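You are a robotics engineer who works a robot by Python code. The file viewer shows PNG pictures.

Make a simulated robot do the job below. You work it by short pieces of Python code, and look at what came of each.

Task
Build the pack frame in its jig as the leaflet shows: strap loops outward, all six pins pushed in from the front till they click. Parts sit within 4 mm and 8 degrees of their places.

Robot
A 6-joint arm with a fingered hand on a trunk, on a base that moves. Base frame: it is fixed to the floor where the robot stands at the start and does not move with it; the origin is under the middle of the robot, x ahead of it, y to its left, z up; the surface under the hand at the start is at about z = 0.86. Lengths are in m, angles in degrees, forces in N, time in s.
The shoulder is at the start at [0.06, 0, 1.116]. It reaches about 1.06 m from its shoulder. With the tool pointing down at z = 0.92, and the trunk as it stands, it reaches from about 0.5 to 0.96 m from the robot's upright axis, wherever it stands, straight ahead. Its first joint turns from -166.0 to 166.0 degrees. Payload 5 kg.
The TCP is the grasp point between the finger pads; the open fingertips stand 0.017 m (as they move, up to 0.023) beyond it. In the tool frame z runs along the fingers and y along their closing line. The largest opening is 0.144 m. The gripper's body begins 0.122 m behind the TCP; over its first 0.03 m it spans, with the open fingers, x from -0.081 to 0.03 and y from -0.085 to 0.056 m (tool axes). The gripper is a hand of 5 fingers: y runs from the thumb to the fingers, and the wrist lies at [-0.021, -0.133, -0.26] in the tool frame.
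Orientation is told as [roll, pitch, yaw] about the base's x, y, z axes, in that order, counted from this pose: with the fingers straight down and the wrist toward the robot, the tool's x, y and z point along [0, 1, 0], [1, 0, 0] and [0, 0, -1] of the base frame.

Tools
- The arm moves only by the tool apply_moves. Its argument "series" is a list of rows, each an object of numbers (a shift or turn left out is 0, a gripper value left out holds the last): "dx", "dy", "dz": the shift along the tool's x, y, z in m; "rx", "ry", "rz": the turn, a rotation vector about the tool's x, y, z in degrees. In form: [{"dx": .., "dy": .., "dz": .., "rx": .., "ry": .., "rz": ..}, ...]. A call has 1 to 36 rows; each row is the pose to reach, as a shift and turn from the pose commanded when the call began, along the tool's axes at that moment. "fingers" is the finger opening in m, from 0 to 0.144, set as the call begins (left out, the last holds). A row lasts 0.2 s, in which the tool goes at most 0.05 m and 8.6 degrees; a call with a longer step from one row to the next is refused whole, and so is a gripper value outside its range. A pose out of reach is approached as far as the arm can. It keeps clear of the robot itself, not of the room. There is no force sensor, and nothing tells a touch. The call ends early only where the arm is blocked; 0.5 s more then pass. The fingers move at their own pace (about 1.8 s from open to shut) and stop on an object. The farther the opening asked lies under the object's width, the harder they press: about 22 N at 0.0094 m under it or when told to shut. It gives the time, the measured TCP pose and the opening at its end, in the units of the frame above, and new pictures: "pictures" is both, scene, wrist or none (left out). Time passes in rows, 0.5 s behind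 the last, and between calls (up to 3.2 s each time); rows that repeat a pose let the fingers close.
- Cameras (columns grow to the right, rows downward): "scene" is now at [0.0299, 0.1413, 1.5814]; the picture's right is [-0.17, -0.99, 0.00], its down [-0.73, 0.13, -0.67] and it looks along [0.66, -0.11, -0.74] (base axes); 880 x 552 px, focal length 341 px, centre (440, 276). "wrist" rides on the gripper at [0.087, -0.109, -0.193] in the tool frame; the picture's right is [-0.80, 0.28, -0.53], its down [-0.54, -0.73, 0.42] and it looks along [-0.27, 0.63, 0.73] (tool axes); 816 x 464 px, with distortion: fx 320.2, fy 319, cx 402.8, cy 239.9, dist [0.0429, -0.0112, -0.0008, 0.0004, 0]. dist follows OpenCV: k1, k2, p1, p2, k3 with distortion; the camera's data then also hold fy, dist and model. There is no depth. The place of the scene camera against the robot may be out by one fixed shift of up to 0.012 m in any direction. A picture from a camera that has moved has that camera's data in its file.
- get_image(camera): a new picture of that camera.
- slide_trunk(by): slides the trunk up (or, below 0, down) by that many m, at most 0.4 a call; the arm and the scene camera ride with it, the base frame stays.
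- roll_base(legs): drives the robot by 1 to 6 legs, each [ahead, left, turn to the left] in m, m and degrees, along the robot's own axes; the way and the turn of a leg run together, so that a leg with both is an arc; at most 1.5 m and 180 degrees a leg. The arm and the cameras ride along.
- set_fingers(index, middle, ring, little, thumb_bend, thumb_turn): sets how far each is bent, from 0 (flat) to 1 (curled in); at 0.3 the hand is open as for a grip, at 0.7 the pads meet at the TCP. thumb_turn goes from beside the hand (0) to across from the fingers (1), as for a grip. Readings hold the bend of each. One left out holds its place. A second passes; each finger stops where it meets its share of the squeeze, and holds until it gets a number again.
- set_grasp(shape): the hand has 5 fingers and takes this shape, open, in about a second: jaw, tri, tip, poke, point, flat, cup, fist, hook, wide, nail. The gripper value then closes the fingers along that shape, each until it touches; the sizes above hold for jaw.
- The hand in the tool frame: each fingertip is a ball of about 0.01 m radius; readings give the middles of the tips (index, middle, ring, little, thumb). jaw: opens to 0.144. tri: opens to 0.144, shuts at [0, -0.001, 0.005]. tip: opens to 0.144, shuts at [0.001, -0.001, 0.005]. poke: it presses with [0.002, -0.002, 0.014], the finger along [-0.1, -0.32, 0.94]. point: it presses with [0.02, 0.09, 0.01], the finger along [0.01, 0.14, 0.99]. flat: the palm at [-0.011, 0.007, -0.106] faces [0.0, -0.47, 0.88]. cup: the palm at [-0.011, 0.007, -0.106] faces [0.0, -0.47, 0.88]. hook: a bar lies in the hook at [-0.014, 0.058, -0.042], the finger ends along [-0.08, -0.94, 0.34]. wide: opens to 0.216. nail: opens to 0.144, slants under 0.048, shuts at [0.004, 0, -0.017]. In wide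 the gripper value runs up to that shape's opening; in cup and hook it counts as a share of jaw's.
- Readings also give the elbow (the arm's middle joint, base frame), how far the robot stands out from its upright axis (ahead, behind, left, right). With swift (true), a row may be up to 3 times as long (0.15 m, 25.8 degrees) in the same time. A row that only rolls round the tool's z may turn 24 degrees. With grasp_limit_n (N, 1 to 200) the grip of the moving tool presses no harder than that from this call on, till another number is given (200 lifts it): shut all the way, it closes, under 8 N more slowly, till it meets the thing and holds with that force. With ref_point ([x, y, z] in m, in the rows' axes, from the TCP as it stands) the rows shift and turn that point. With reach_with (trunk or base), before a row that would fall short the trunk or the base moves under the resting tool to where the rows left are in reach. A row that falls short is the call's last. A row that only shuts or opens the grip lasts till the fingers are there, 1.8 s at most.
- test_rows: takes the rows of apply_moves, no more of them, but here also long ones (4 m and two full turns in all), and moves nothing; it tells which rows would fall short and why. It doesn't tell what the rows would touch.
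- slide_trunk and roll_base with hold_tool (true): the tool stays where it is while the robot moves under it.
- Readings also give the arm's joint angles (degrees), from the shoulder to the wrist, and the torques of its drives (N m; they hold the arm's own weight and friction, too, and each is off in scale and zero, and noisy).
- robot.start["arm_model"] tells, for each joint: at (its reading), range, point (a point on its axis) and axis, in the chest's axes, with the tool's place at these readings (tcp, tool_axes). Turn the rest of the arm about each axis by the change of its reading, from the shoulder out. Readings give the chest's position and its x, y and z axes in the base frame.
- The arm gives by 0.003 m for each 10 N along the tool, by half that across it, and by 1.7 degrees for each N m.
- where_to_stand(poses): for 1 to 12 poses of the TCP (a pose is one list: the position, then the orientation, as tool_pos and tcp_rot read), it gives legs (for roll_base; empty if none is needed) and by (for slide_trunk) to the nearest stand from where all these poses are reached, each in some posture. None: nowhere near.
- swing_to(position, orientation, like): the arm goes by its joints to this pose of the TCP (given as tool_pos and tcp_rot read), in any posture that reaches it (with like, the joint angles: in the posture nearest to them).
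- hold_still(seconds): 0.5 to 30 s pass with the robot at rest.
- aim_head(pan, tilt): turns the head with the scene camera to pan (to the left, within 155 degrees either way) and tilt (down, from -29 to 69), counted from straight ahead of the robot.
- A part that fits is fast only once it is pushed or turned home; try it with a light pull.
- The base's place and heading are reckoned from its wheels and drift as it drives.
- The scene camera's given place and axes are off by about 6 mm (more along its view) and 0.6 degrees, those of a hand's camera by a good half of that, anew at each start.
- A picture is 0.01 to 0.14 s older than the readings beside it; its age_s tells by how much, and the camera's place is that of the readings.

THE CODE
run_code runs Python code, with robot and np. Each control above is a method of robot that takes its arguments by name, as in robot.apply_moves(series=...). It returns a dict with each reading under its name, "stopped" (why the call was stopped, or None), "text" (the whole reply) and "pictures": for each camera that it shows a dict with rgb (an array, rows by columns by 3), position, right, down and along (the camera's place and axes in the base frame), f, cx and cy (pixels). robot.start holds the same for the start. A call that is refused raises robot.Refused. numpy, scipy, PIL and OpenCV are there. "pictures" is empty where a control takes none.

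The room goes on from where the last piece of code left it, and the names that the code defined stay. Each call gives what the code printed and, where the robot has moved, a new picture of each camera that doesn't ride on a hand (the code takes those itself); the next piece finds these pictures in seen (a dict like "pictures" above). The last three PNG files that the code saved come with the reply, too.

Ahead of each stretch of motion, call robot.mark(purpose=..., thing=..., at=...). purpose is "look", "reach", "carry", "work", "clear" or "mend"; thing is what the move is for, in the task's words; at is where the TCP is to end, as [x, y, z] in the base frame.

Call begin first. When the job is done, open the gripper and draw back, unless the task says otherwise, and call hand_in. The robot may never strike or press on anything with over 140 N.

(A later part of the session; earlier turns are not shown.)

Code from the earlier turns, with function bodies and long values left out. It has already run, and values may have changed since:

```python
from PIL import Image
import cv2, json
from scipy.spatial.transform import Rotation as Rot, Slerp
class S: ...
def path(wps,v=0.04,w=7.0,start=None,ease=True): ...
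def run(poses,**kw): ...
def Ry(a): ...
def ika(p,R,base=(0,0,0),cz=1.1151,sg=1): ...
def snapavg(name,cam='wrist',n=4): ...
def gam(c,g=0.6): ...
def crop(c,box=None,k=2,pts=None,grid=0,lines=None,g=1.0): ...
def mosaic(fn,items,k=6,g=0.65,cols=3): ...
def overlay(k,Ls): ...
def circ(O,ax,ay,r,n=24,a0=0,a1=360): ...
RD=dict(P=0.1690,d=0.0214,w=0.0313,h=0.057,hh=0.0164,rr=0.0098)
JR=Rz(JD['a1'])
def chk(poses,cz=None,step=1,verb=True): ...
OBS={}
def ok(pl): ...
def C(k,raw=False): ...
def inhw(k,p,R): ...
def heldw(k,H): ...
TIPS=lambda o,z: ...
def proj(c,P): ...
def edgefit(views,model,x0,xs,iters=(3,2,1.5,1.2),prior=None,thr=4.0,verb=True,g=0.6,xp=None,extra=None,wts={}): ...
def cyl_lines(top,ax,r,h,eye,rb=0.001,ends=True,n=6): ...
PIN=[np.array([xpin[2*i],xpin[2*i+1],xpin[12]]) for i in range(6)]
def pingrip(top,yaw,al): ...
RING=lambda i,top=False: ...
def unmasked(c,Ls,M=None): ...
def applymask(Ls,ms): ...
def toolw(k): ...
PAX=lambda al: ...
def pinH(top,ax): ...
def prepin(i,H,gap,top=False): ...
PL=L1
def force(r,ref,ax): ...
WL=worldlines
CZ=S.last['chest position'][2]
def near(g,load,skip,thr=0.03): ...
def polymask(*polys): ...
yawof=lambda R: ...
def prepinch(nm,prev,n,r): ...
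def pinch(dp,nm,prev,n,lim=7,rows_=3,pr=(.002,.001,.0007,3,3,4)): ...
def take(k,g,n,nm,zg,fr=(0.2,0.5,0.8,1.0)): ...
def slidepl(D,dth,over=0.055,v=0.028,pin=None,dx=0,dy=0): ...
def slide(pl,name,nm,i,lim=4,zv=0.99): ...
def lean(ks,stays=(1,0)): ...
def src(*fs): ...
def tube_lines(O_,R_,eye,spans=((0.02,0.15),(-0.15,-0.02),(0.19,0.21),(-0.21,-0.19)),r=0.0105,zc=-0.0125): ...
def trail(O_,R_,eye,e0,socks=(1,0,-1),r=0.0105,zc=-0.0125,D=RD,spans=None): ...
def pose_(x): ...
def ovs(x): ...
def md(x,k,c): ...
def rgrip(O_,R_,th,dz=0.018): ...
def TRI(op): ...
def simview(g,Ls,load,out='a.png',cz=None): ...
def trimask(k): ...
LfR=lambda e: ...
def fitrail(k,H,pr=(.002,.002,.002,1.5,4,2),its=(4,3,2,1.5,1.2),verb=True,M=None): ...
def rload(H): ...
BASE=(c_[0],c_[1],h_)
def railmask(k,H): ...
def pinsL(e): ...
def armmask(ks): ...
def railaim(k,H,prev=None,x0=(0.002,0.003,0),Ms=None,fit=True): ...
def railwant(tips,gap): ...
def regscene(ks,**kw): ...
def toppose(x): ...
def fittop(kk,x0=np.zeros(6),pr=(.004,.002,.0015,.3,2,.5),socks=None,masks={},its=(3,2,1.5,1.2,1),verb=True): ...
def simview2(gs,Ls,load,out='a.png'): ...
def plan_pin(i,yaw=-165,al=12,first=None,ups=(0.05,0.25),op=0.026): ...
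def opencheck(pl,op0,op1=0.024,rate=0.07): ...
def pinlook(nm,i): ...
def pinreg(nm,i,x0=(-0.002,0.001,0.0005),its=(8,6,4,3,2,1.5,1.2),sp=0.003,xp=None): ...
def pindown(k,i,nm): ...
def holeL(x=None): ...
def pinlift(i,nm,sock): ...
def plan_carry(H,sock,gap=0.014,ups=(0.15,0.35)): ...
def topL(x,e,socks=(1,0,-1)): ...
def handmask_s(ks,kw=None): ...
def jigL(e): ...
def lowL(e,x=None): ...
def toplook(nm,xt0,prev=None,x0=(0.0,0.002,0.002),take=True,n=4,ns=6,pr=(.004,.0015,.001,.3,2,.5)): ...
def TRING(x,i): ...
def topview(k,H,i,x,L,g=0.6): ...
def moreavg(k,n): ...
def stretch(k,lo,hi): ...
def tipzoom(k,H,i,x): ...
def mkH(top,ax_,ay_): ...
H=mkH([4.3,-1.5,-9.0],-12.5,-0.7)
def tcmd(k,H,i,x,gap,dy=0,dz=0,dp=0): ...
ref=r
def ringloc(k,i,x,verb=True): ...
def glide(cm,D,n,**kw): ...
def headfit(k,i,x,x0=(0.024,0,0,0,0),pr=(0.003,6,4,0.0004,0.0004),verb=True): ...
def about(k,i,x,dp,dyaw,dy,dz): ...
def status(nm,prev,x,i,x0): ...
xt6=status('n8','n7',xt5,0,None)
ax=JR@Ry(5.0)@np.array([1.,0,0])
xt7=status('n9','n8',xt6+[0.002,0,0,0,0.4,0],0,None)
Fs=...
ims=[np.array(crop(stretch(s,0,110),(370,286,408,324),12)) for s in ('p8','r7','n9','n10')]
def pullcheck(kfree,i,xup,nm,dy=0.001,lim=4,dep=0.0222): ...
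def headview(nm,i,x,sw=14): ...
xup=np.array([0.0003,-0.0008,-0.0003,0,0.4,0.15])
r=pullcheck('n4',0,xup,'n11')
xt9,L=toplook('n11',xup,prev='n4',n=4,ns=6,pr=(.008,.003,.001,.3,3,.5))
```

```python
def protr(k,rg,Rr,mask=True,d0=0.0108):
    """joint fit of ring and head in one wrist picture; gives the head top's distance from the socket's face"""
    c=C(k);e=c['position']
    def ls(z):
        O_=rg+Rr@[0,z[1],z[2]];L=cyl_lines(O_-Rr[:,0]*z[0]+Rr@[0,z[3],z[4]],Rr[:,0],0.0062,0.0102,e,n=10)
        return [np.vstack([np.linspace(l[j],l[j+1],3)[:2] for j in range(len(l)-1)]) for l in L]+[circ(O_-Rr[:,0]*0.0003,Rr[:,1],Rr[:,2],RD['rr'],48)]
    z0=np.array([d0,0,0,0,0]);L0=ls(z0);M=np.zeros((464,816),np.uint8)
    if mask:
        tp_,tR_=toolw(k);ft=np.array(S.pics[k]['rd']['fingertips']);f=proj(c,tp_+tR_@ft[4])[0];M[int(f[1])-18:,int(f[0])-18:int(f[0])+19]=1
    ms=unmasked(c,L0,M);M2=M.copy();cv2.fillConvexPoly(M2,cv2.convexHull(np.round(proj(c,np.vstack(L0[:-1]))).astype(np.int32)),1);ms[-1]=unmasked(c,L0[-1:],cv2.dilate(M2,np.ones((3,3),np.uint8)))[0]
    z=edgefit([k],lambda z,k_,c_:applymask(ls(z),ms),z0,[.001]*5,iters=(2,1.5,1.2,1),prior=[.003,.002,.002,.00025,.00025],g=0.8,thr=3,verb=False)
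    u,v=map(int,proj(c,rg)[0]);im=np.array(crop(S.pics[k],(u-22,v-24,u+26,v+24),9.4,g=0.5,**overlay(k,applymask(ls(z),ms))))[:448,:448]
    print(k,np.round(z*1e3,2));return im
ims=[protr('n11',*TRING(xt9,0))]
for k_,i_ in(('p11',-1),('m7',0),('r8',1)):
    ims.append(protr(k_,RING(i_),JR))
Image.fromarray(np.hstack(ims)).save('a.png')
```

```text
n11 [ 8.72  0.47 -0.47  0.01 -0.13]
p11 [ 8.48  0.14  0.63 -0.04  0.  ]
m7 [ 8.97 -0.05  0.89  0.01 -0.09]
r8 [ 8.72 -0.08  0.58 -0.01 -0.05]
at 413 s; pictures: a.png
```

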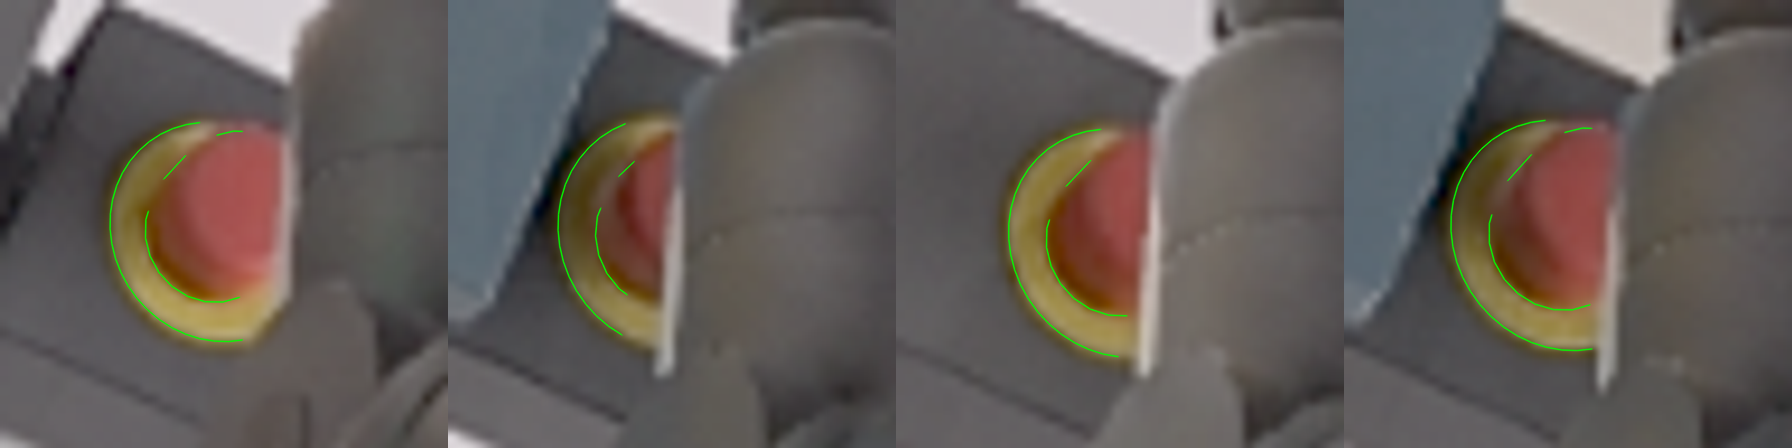

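```python
OBS['thead0']=(TRING(np.zeros(6),0)[0]-JR[:,0]*0.005,JR,np.array([0.006,0.007,0.007]));S.obsver+=1
AL=6
for j in(0,1):
    g=pingrip(PIN[j],-165,AL);print(j,round(ika(*g,BASE,CZ)[1],3),near(g,TIPS(0.026,-0.016),('table','holder','pin%d'%j),0.04))
Hq=pinH([0.0035,-0.002,-0.009],PAX(AL))
for i in(1,-1):
    for gap in(0.036,-0.045):
        g=prepin(i,Hq,gap,True);print(i,gap,round(ika(*g,BASE,CZ)[1],3),np.round(ika(*g,BASE,CZ)[0]))
pl,gp,mg=plan_pin(1,al=AL,ups=(0.15,0.35));print(mg,ok(pl));print(np.round([x[0] for x in pl],3)[::2])
```

```text
0 0.694 m42 q(-53,113,129) sock1:38#14 plate:26#36 pin1:21#36 L1:31#14 L2:33#14
1 0.695 m45 q(-54,112,127) stay1:31#14 sock1:27#14 cheek1:32#15 plate:26#36 pin0:18#37 L1:27#14 L2:27#14
1 0.036 0.329 [ 66.  11.   0. 142.  44. 109.  86.]
1 -0.045 0.374 [ 55.  16.   0. 134.  57. 102.  92.]
-1 0.036 0.647 [ 80.  49.   0.  77.  22. 134.  95.]
-1 -0.045 0.671 [ 73.  53.   0.  70.  32. 126. 104.]
transit cost 0.22 viol 0.3 mm len 0.55 zmax 1.22
n 21 min margin 16 max dq 9 d 0.507..0.739 min q6 114 end [  7.  58.  62. -55. 114. 126.]
near {'pin0': '21 #37 @1.00', 'pin1': '9 #37 @1.00', 'holder': '23 #37 @1.00', 'L1': '29 #14 @1.00', 'L2': '22 #14 @0.98', 'thead0': '30 #37 @0.00'}
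0.008866090782146445 True
[[0.576 0.306 1.134]
 [0.58  0.324 1.176]
 [0.601 0.342 1.203]
 [0.634 0.36  1.216]
 [0.673 0.378 1.216]
 [0.713 0.398 1.201]
 [0.749 0.42  1.168]
 [0.772 0.446 1.107]
 [0.771 0.468 1.032]
 [0.755 0.483 0.957]
 [0.746 0.488 0.899]]
at 413 s; pictures: scene
```

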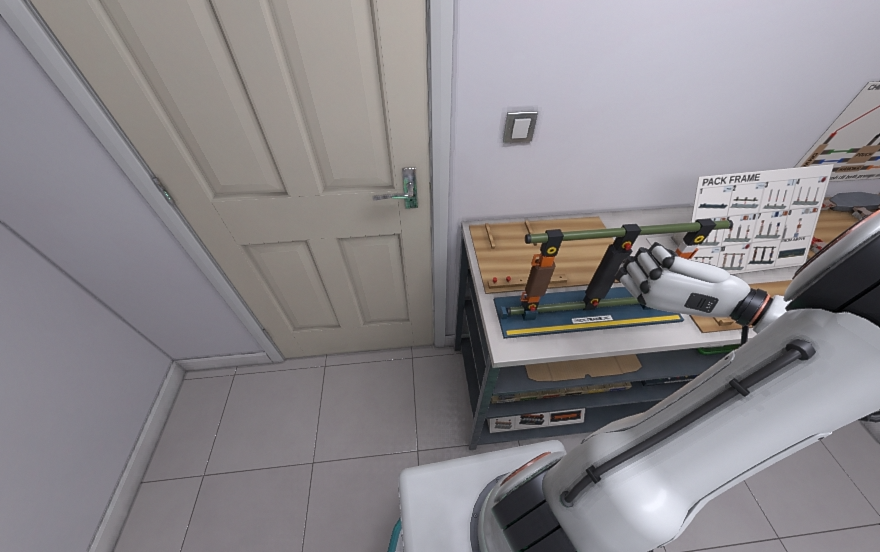

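```python
robot.mark(purpose='reach',thing='pin',at=gp[0].tolist())
r=run(pl,fingers=0.024,grasp_limit_n=10);print(r['fingertips'][::4])
snapavg('o1',n=3);pinreg('o1',1,(-0.003,0.0026,0.002),its=(6,4,3,2,1.5,1.2))
```

```text
t 418.5 stop None pos [0.7478 0.4839 0.9006] rpy [6.3, 0.1, -165.0] err mm [ 1.6 -4.6  1.4] deg [-0.26 -0.17 -0.  ] open 0.0207 q [7.3, 57.8, 0.0, 62.1, -55.8, 113.7, 126.3] tq [-1.28, -36.24, 0.35, -12.93, -1.38, 1.3, -0.23]
[[0.0034, 0.0228, -0.0152], [0.0031, -0.0233, -0.0168]]
o1 scores [17.6 17.6 17.5 17.2 17.1] x [-3.67  1.78  1.41 -0.02  0.02 -0.12]
pin in tool [ 0.5 -3.6  4.5]
at 419 s; pictures: scene, a.png
```

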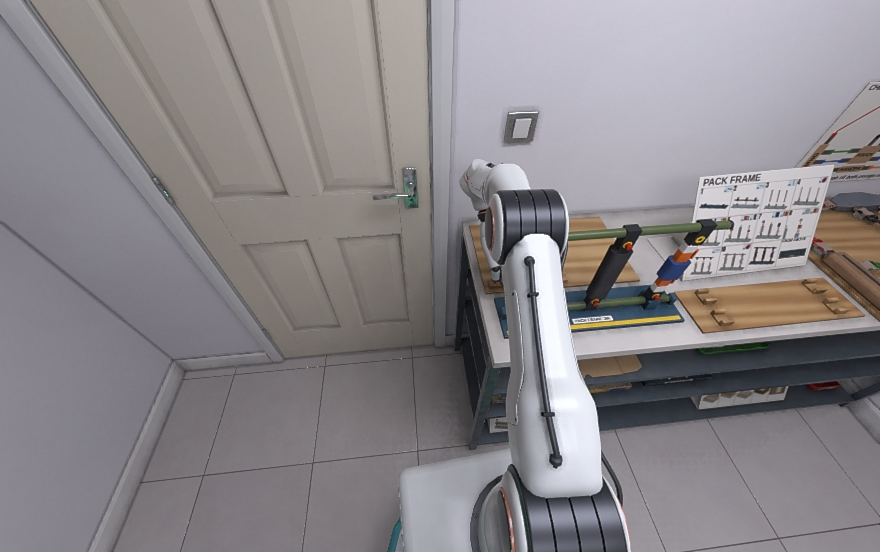

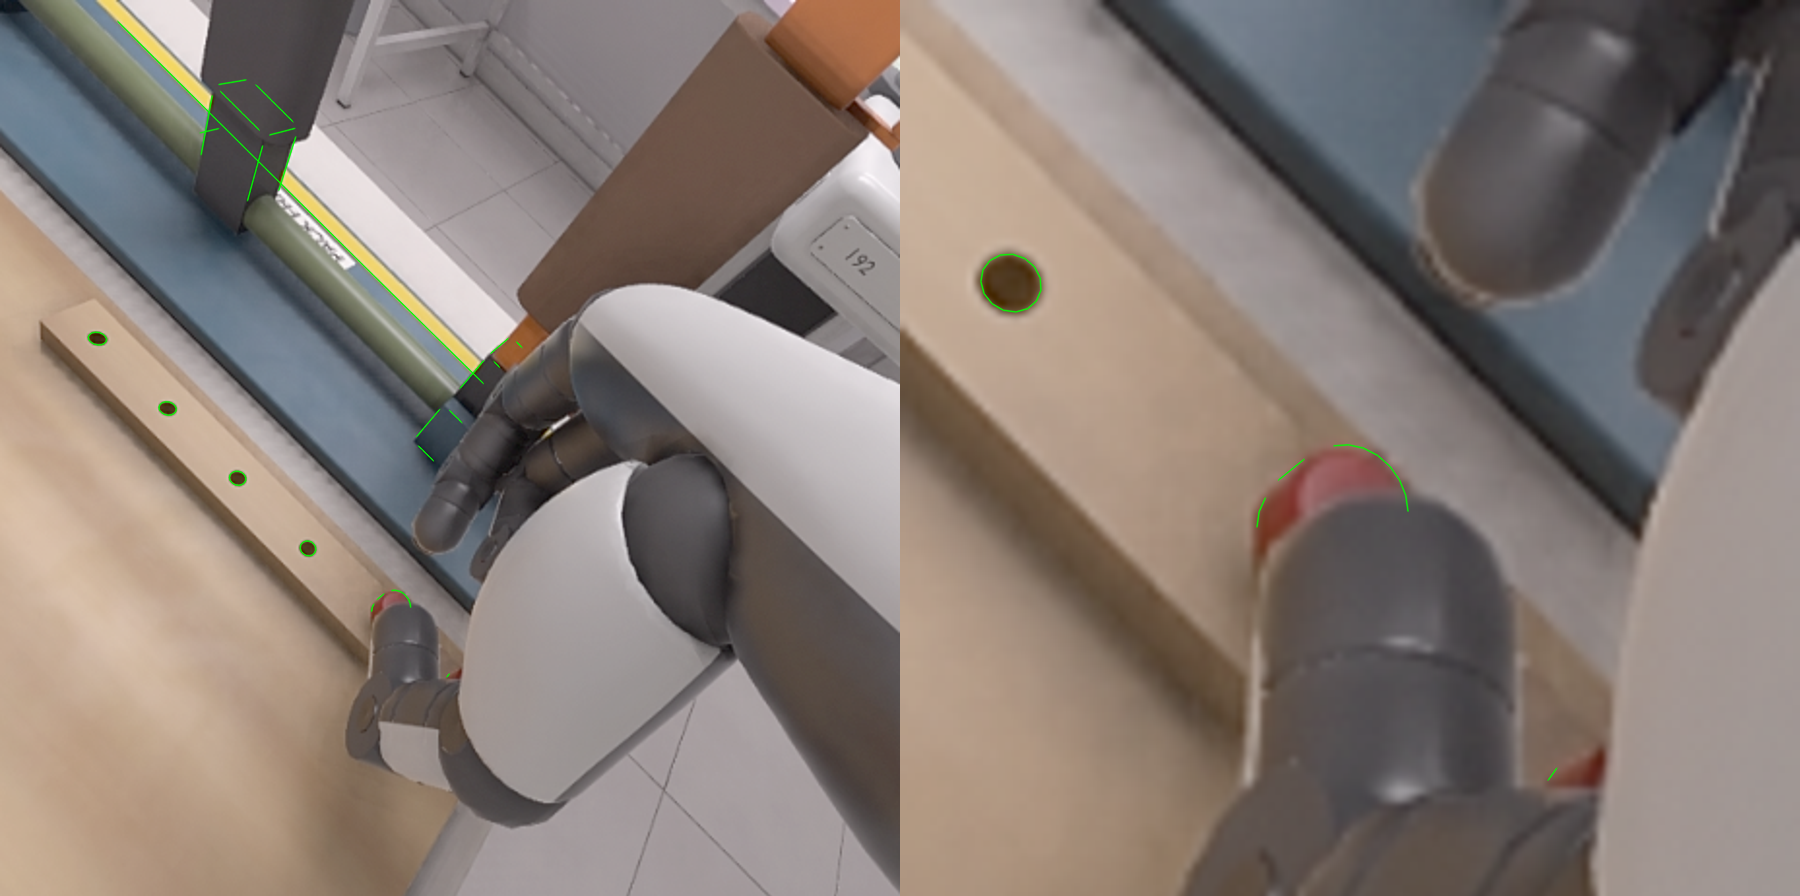

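```python
PINT=np.array([0.0028,-0.0025,-0.0087])
pindown('o1',1,'o2a')
h=inhw('o2a',PIN[1],np.eye(3))[0]
if np.all(np.abs(h-PINT)<[0.0009,0.002,0.0013]):
    r=run([(S.p,S.R)],fingers=0.0,grasp_limit_n=6);print(r['fingertips'][::4]);snapavg('o2b',n=2)
    mosaic('c.png',[(S.pics[s],(365,275,425,335)) for s in ('o2a','o2b','r2b')],k=7,g=0.6)
```

```text
move [  0.9   1.1 -13.4]
t 419.6 stop None pos [0.7502 0.4871 0.8881] rpy [6.3, 0.1, -165.0] err mm [ 3.1 -2.5  2.3] deg [-0.26 -0.17 -0.  ] open 0.0207 q [7.1, 59.3, 0.0, 61.5, -55.1, 112.6, 127.3] tq [-1.28, -36.6, 0.08, -13.42, -1.39, 1.28, -0.11]
o2a scores [17.8 17.8 17.7 17.6 17.5] x [-2.77  2.66  1.51  0.02  0.02 -0.05]
pin in tool [ 3.8 -1.8 -9.1]
at 420 s; pictures: scene, a.png
```

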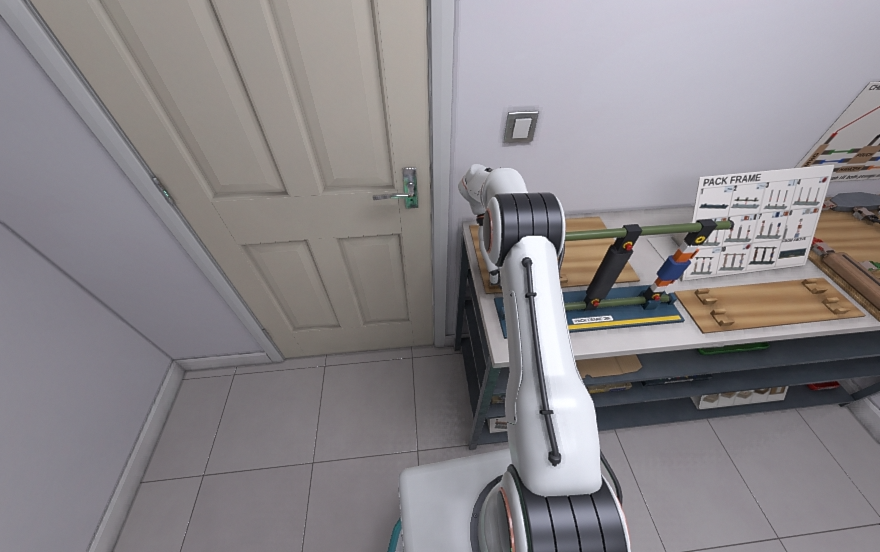

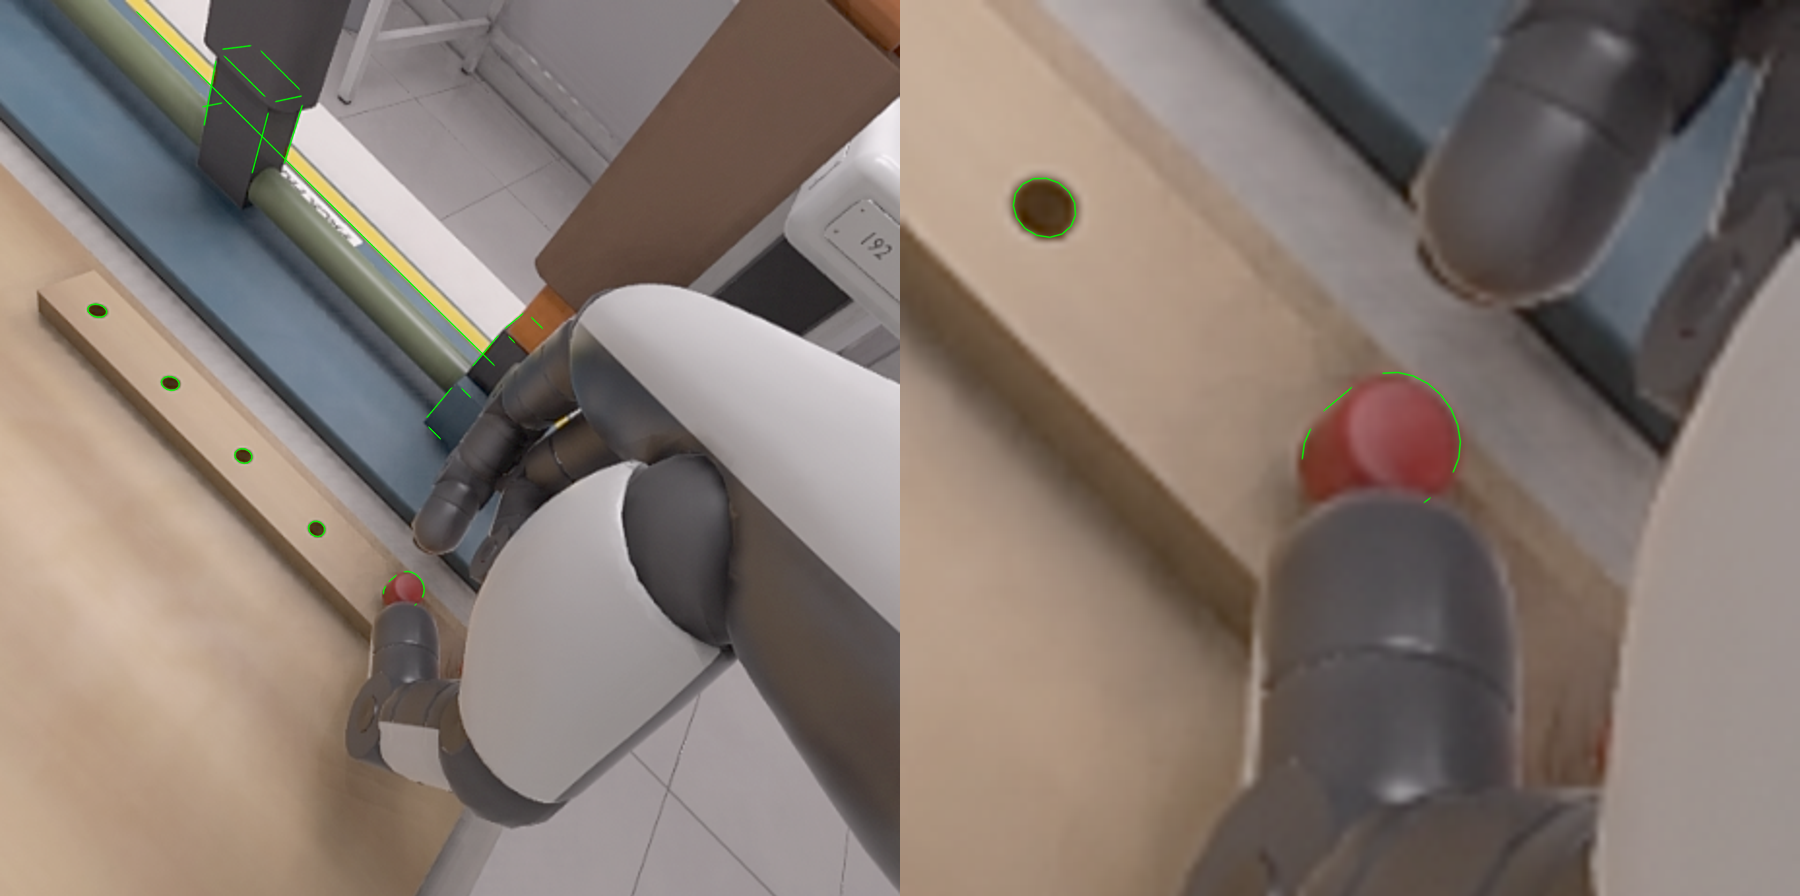

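```python
d=toolw('o2a')[1]@((h-PINT)*[1.2,0.7,0.7]);p1=S.p+d
r=run([(p1,S.R),(p1,S.R)],fingers=0.0,grasp_limit_n=6);print(r['fingertips'][::4]);snapavg('o2b',n=2)
mosaic('c.png',[(S.pics[s],(365,275,425,335)) for s in ('o2a','o2b','r2b')],k=7,g=0.6)
```

```text
t 420.5 stop None pos [0.7494 0.485  0.8881] rpy [6.3, 0.1, -165.0] err mm [ 2.5 -3.4  1.9] deg [-0.26 -0.17 -0.  ] open 0.0029 q [7.3, 59.4, 0.0, 61.2, -55.3, 112.8, 127.0] tq [-1.13, -35.9, -0.08, -13.73, -1.47, 1.46, -0.19]
[[0.0049, 0.0115, -0.0138], [0.0033, -0.0145, -0.017]]
at 420 s; pictures: scene, c.png
```

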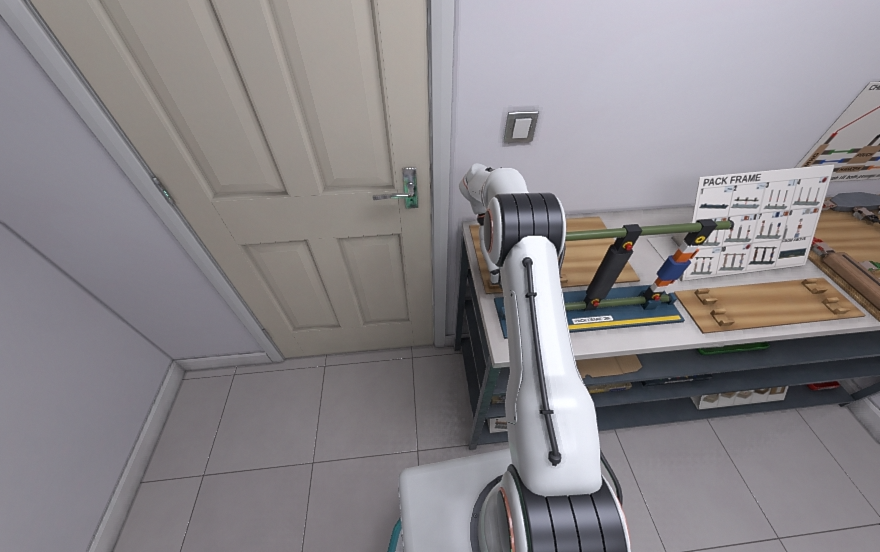

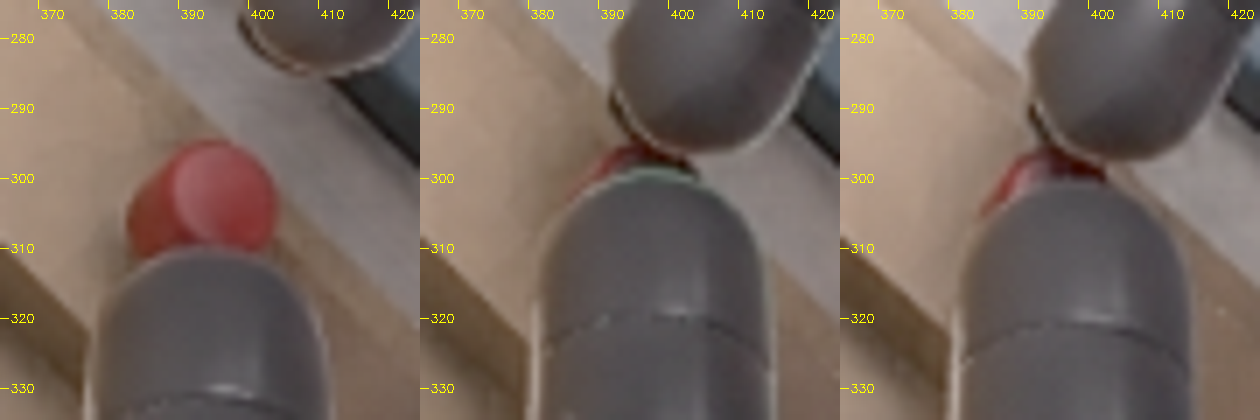

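```python
H=pinlift(1,'o2c',-1);H=mkH([2.8,H[0][1]*1e3,-8.8],-AL,0);pl=plan_carry(H,-1,gap=0.016)
mosaic('c.png',[(S.pics[s],(365,275,425,335)) for s in ('o2b','o2c')],k=7,g=0.6)
```

```text
t 421.9 stop None pos [0.7497 0.4858 0.9266] rpy [6.3, 0.2, -165.0] err mm [ 2.8 -2.6  4.4] deg [-0.24 -0.27 -0.  ] open 0.0029 q [7.2, 56.2, 0.0, 61.5, -57.5, 116.9, 123.9] tq [-1.91, -35.57, -0.44, -13.99, -1.62, 1.4, -0.25]
[[ 0.0053  0.0107 -0.0145]
 [ 0.0033 -0.0145 -0.017 ]]
transit cost 0.26 viol 0.3 mm len 0.63 zmax 1.22
n 23 min margin 16 max dq 8 d 0.649..0.743 min q6 118 end [ 78.  49.  76.  25. 132.  97.]
near {'stay-1': '17 #40 @1.00', 'pin0': '35 #40 @0.00', 'holder': '28 #40 @0.00', 'L2': '26 #14 @0.00', 'R5': '21 #40 @1.00', 'top': '22 #40 @1.00', 'tsock-1': '12 #40 @1.00'}
0.011581315983546085 True
[[  0.75   0.48   0.94   7.15  55.41  61.03 -58.52 118.01 123.94]
 [  0.77   0.45   1.01   8.83  52.61  55.68 -64.48 125.55 120.62]
 [  0.77   0.42   1.08  12.61  50.56  48.28 -68.72 135.15 114.16]
 [  0.76   0.38   1.14  19.69  47.71  42.   -68.23 144.81 106.33]
 [  0.73   0.34   1.19  29.44  43.05  42.37 -58.64 148.09 102.66]
 [  0.69   0.31   1.21  39.92  38.43  47.81 -44.09 145.96 101.77]
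 [  0.65   0.28   1.22  50.47  35.74  54.31 -30.41 144.26  99.16]
 [  0.61   0.25   1.22  60.32  35.47  60.44 -18.99 144.3   95.  ]
 [  0.58   0.22   1.21  68.81  37.36  65.93  -8.99 144.98  91.13]
 [  0.55   0.18   1.19  75.36  40.81  71.     2.18 143.49  90.32]
 [  0.54   0.15   1.16  79.48  45.14  75.71  16.46 137.97  93.84]
 [  0.56   0.14   1.12  78.34  49.49  75.93  24.82 131.92  96.85]]
at 422 s; pictures: scene, c.png
```

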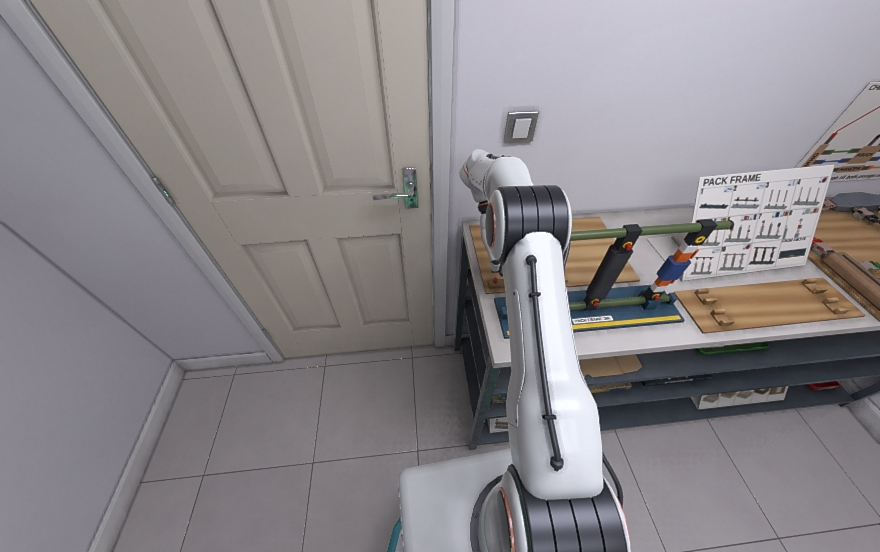

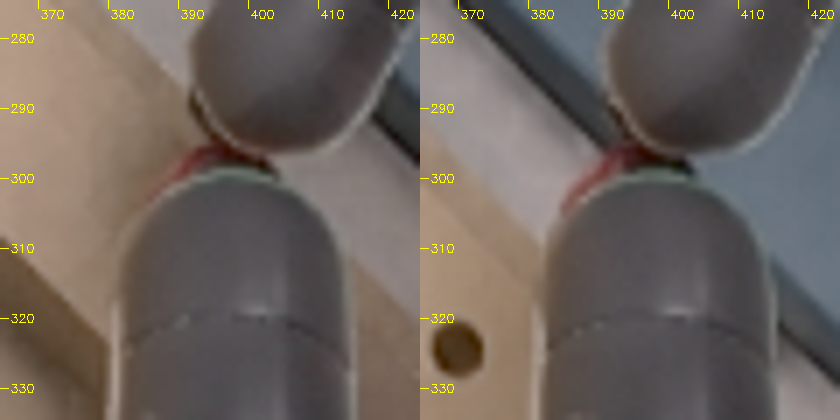

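```python
r=run(pl);print(r['fingertips'][::4]);ref=r
S.wsocks=(1,0,-1)
xa,L=toplook('o3',xt9,x0=(-0.002,0.003,0.001),n=6,ns=8);tipzoom('o3',H,-1,xa)
crop(gam(S.pics['o3'],0.6),(0,0,816,464),2.2,**overlay('o3',L['o3']+WL(C('o3')['position']))).save('b.png')
```

```text
t 427.0 stop None pos [0.5643 0.1329 1.125 ] rpy [-84.2, 0.0, 85.5] err mm [ 1.3 -2.2  4. ] deg [-0.02 -0.2   0.06] open 0.0029 q [78.3, 49.5, 0.0, 75.3, 24.8, 132.4, 97.0] tq [-1.81, -33.58, -0.09, -13.55, 2.25, 3.75, 0.13]
[[0.0053, 0.0107, -0.0145], [0.0033, -0.0145, -0.017]]
o3 scores [16.8 16.8 16.8 16.7 16.6] x [-0.34  4.23  0.41  0.   -0.06  0.07]
top rail [ 0.83 -0.13 -0.48 -0.08  0.96  0.  ]
tip vs ring (back,left,up) mm [-15.3   3.3  -0.5] axis [1.    0.002 0.022]
at 427 s; pictures: scene, a.png, b.png
```

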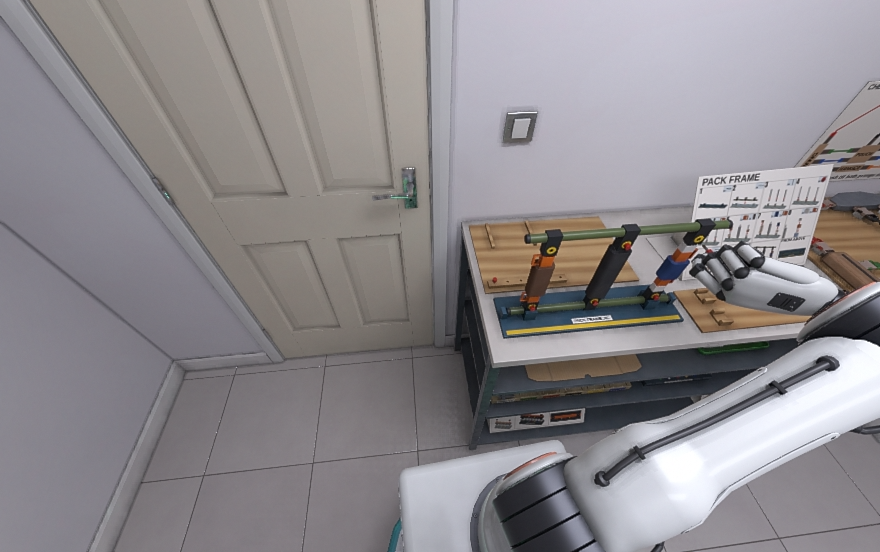

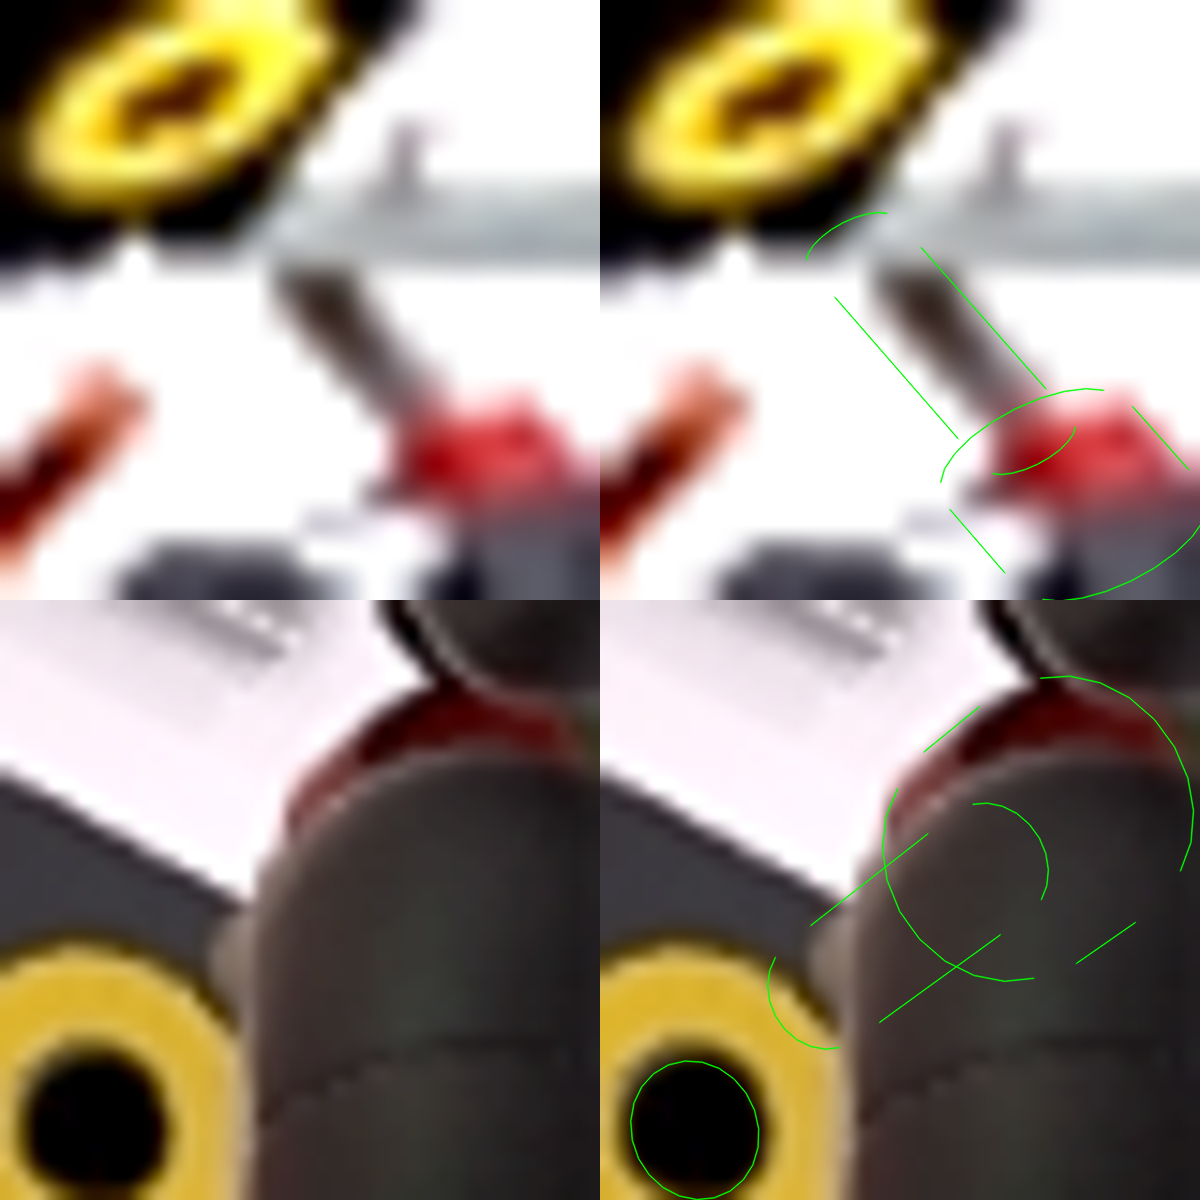

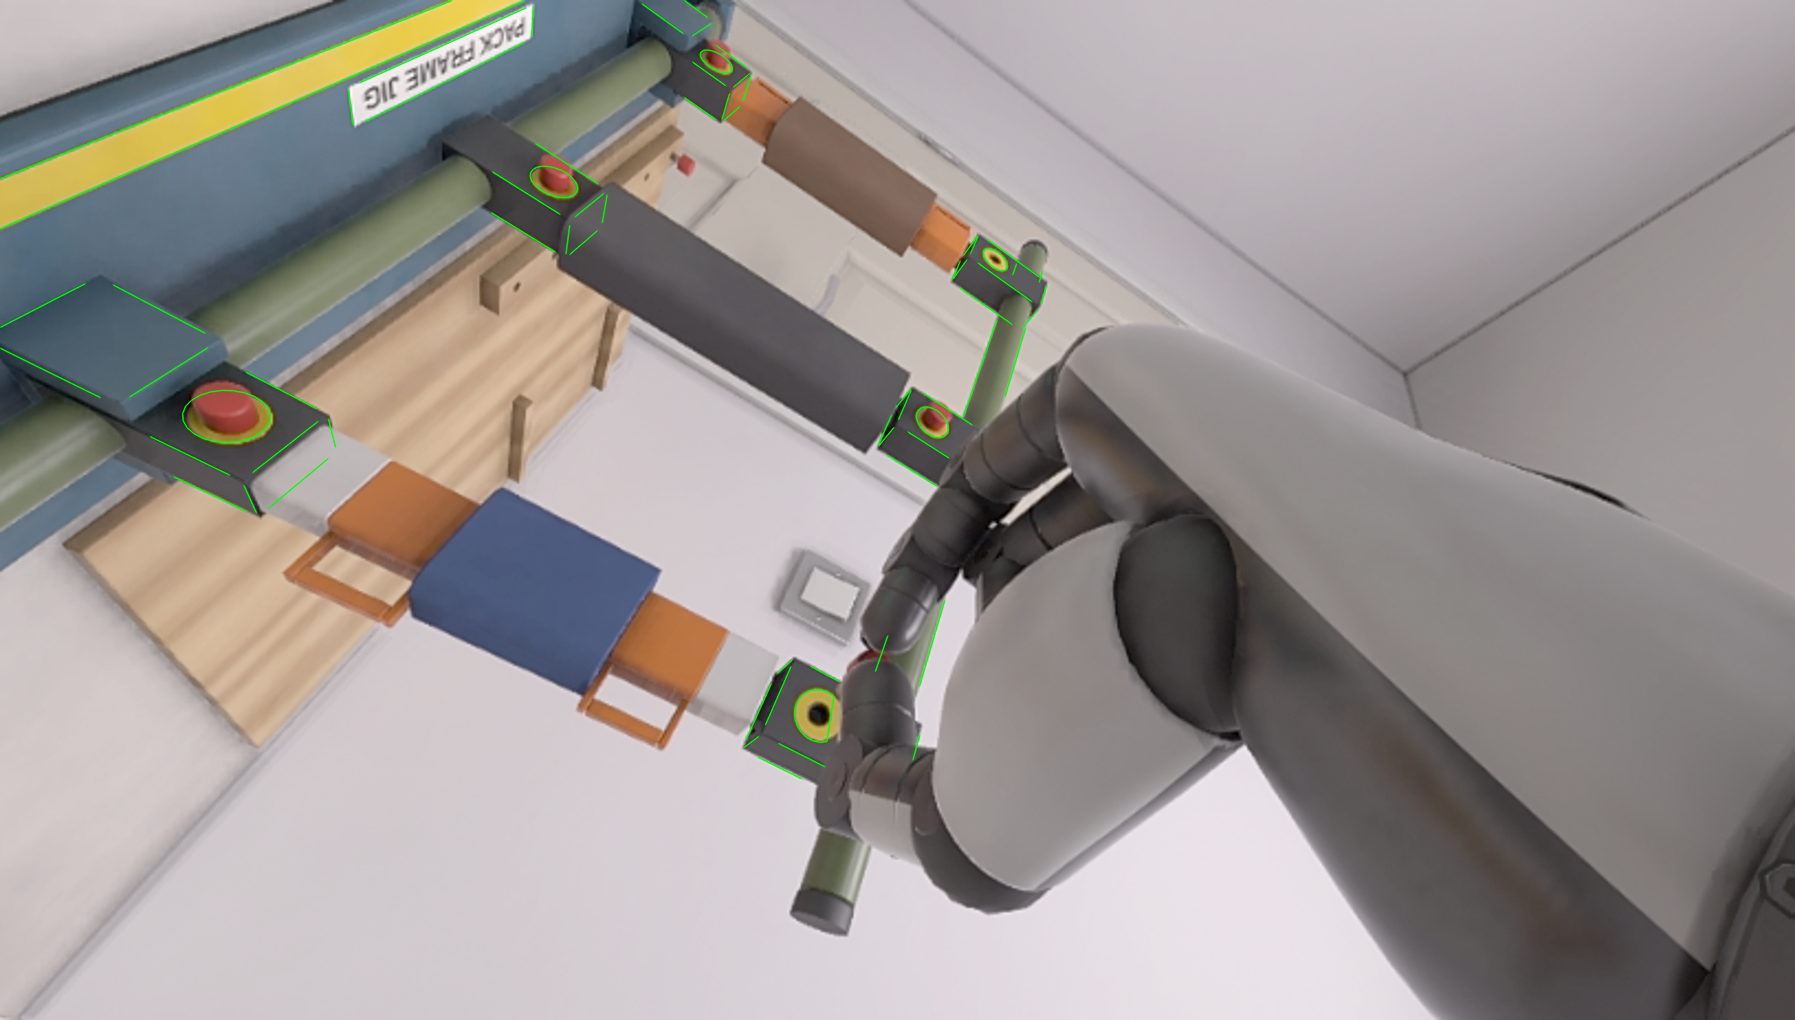

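```python
cm=tcmd('o3',H,-1,xa,0.003,dy=0.0006,dp=0.5);print(np.round(JR.T@(cm[0]-S.p)*1e3,1),np.round(Rot.from_matrix(cm[1]@S.R.T).as_rotvec(degrees=True),2))
r=run(path([cm],v=0.0045,w=3,ease=False));ref=r
xb,L=toplook('o4',xa,prev='o3',n=4,ns=6);tipzoom('o4',H,-1,xb)
```

```text
[12.3 -2.7  1. ] [ 0.14  1.73 -0.1 ]
t 428.6 stop None pos [0.5765 0.1317 1.1259] rpy [-82.6, 0.3, 84.9] err mm [1.4 0.3 3.9] deg [-0.32 -0.31 -0.45] open 0.0026 q [77.1, 49.2, 0.0, 74.5, 26.9, 129.1, 101.1] tq [-2.08, -34.77, 0.56, -13.87, 2.48, 3.58, 0.04]
o4 scores [16.2 16.  16.  16.  11.2] x [-0.79  4.42  0.32 -0.05 -0.01  0.17]
top rail [ 1.37 -0.36 -0.68 -0.02  0.73  0.12]
tip vs ring (back,left,up) mm [-3.3  1.9 -1.1] axis [ 1.    -0.008 -0.014]
at 429 s; pictures: scene, a.png
```

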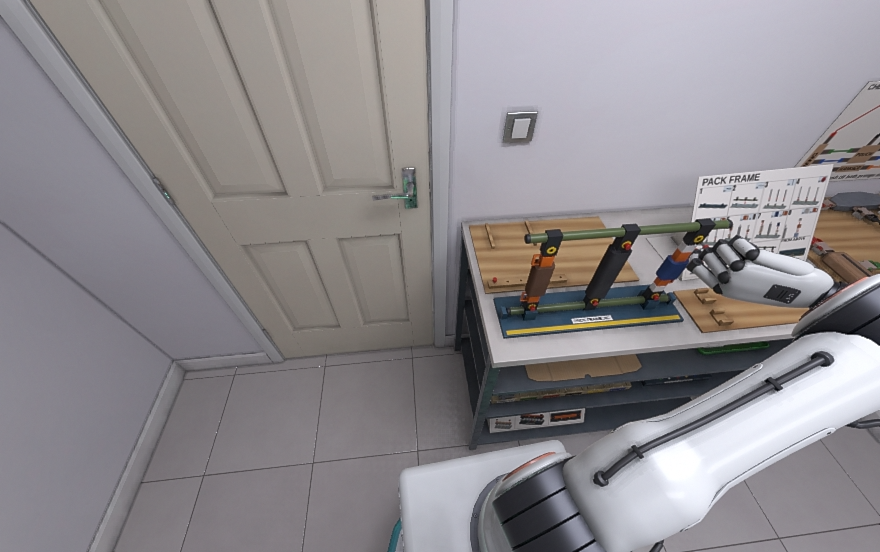

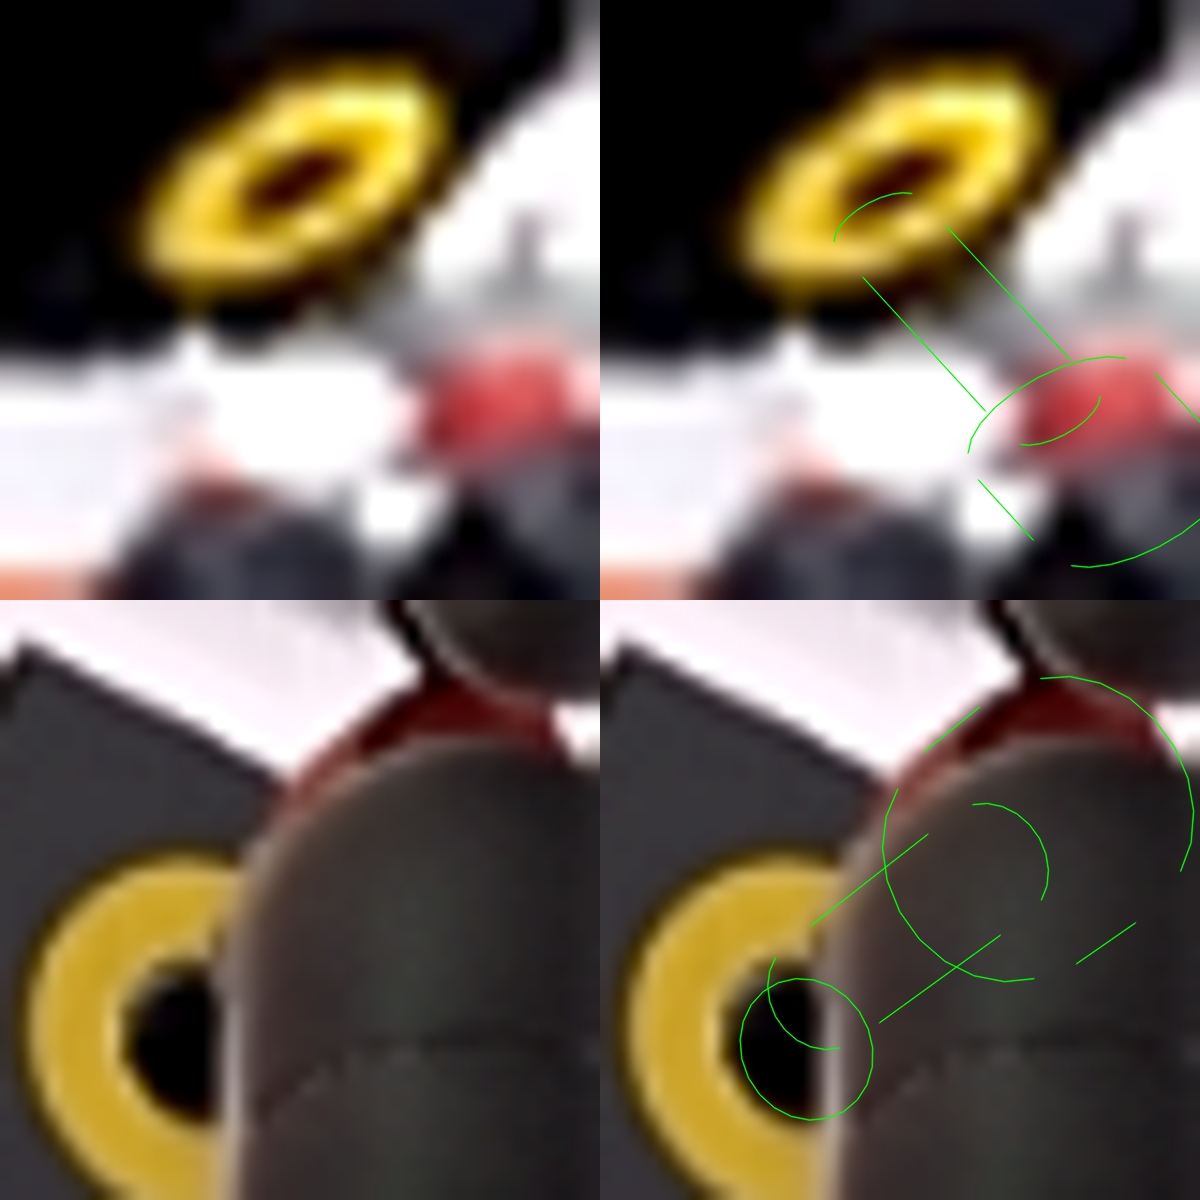

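```python
def firstpush(k,i,x,D=0.021,dy=0.0008,dz=-0.0002):
    global ax
    p,R=heldw(k,H);rg,Rr=TRING(x,i);gap=-(Rr.T@(p+R[:,2]*PL-rg))[0];cm=tcmd(k,H,i,x,gap,dy=dy,dz=dz,dp=0.5);print(np.round(JR.T@(cm[0]-S.p)*1e3,1),np.round(Rot.from_matrix(cm[1]@S.R.T).as_rotvec(degrees=True),2))
    assert np.linalg.norm(cm[0]-S.p)<0.004
    ax=JR[:,0];robot.mark(purpose='work',thing='pin',at=(cm[0]+ax*0.04).tolist());pl=[]
    for d in(gap*0.35,gap,gap+0.003,gap+0.0065,gap+0.0105,gap+0.0145,D):
        f=np.clip((d-gap-0.005)/0.012,0,1);pl.append((cm[0]+ax*d+[0,0,0.0012*f],JR@Ry(2.2*f)@JR.T@cm[1]))
    r=run(pl);print('F %.1f'%force(r,ref,ax)[0],r['fingertips'][::4]);return r
r=firstpush('o4',-1,xb)
xc=status('o5','o4',xb+[0.009,0,0,0,2,0.5],-1,None)
```

```text
[-0.  -1.2  0.8] [-0.01 -0.31  0.47]
t 430.4 stop None pos [0.5961 0.1265 1.1264] rpy [-80.6, -0.1, 85.6] err mm [ 0.2 -2.   2.5] deg [ 0.06 -0.23 -0.21] open 0.0024 q [75.3, 50.6, 0.0, 70.5, 27.7, 128.0, 105.9] tq [-0.78, -34.99, 0.39, -13.67, 2.59, 3.55, -0.13]
F -1.6 [[0.0045, 0.011, -0.0152], [0.004, -0.0142, -0.0168]]
o5 scores [14.9 14.8 14.7 14.7 14.7] x [-0.07  5.7  -1.07  0.04  0.02 -0.04]
top rail [11.68 -1.73 -1.47 -0.03  3.6   0.31]
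by H: head vs axis [-22.3   1.6   0.5] tip [8.4 1.5 0.6] axis [ 1.    -0.002  0.002]
at 430 s; pictures: scene, a.png
```

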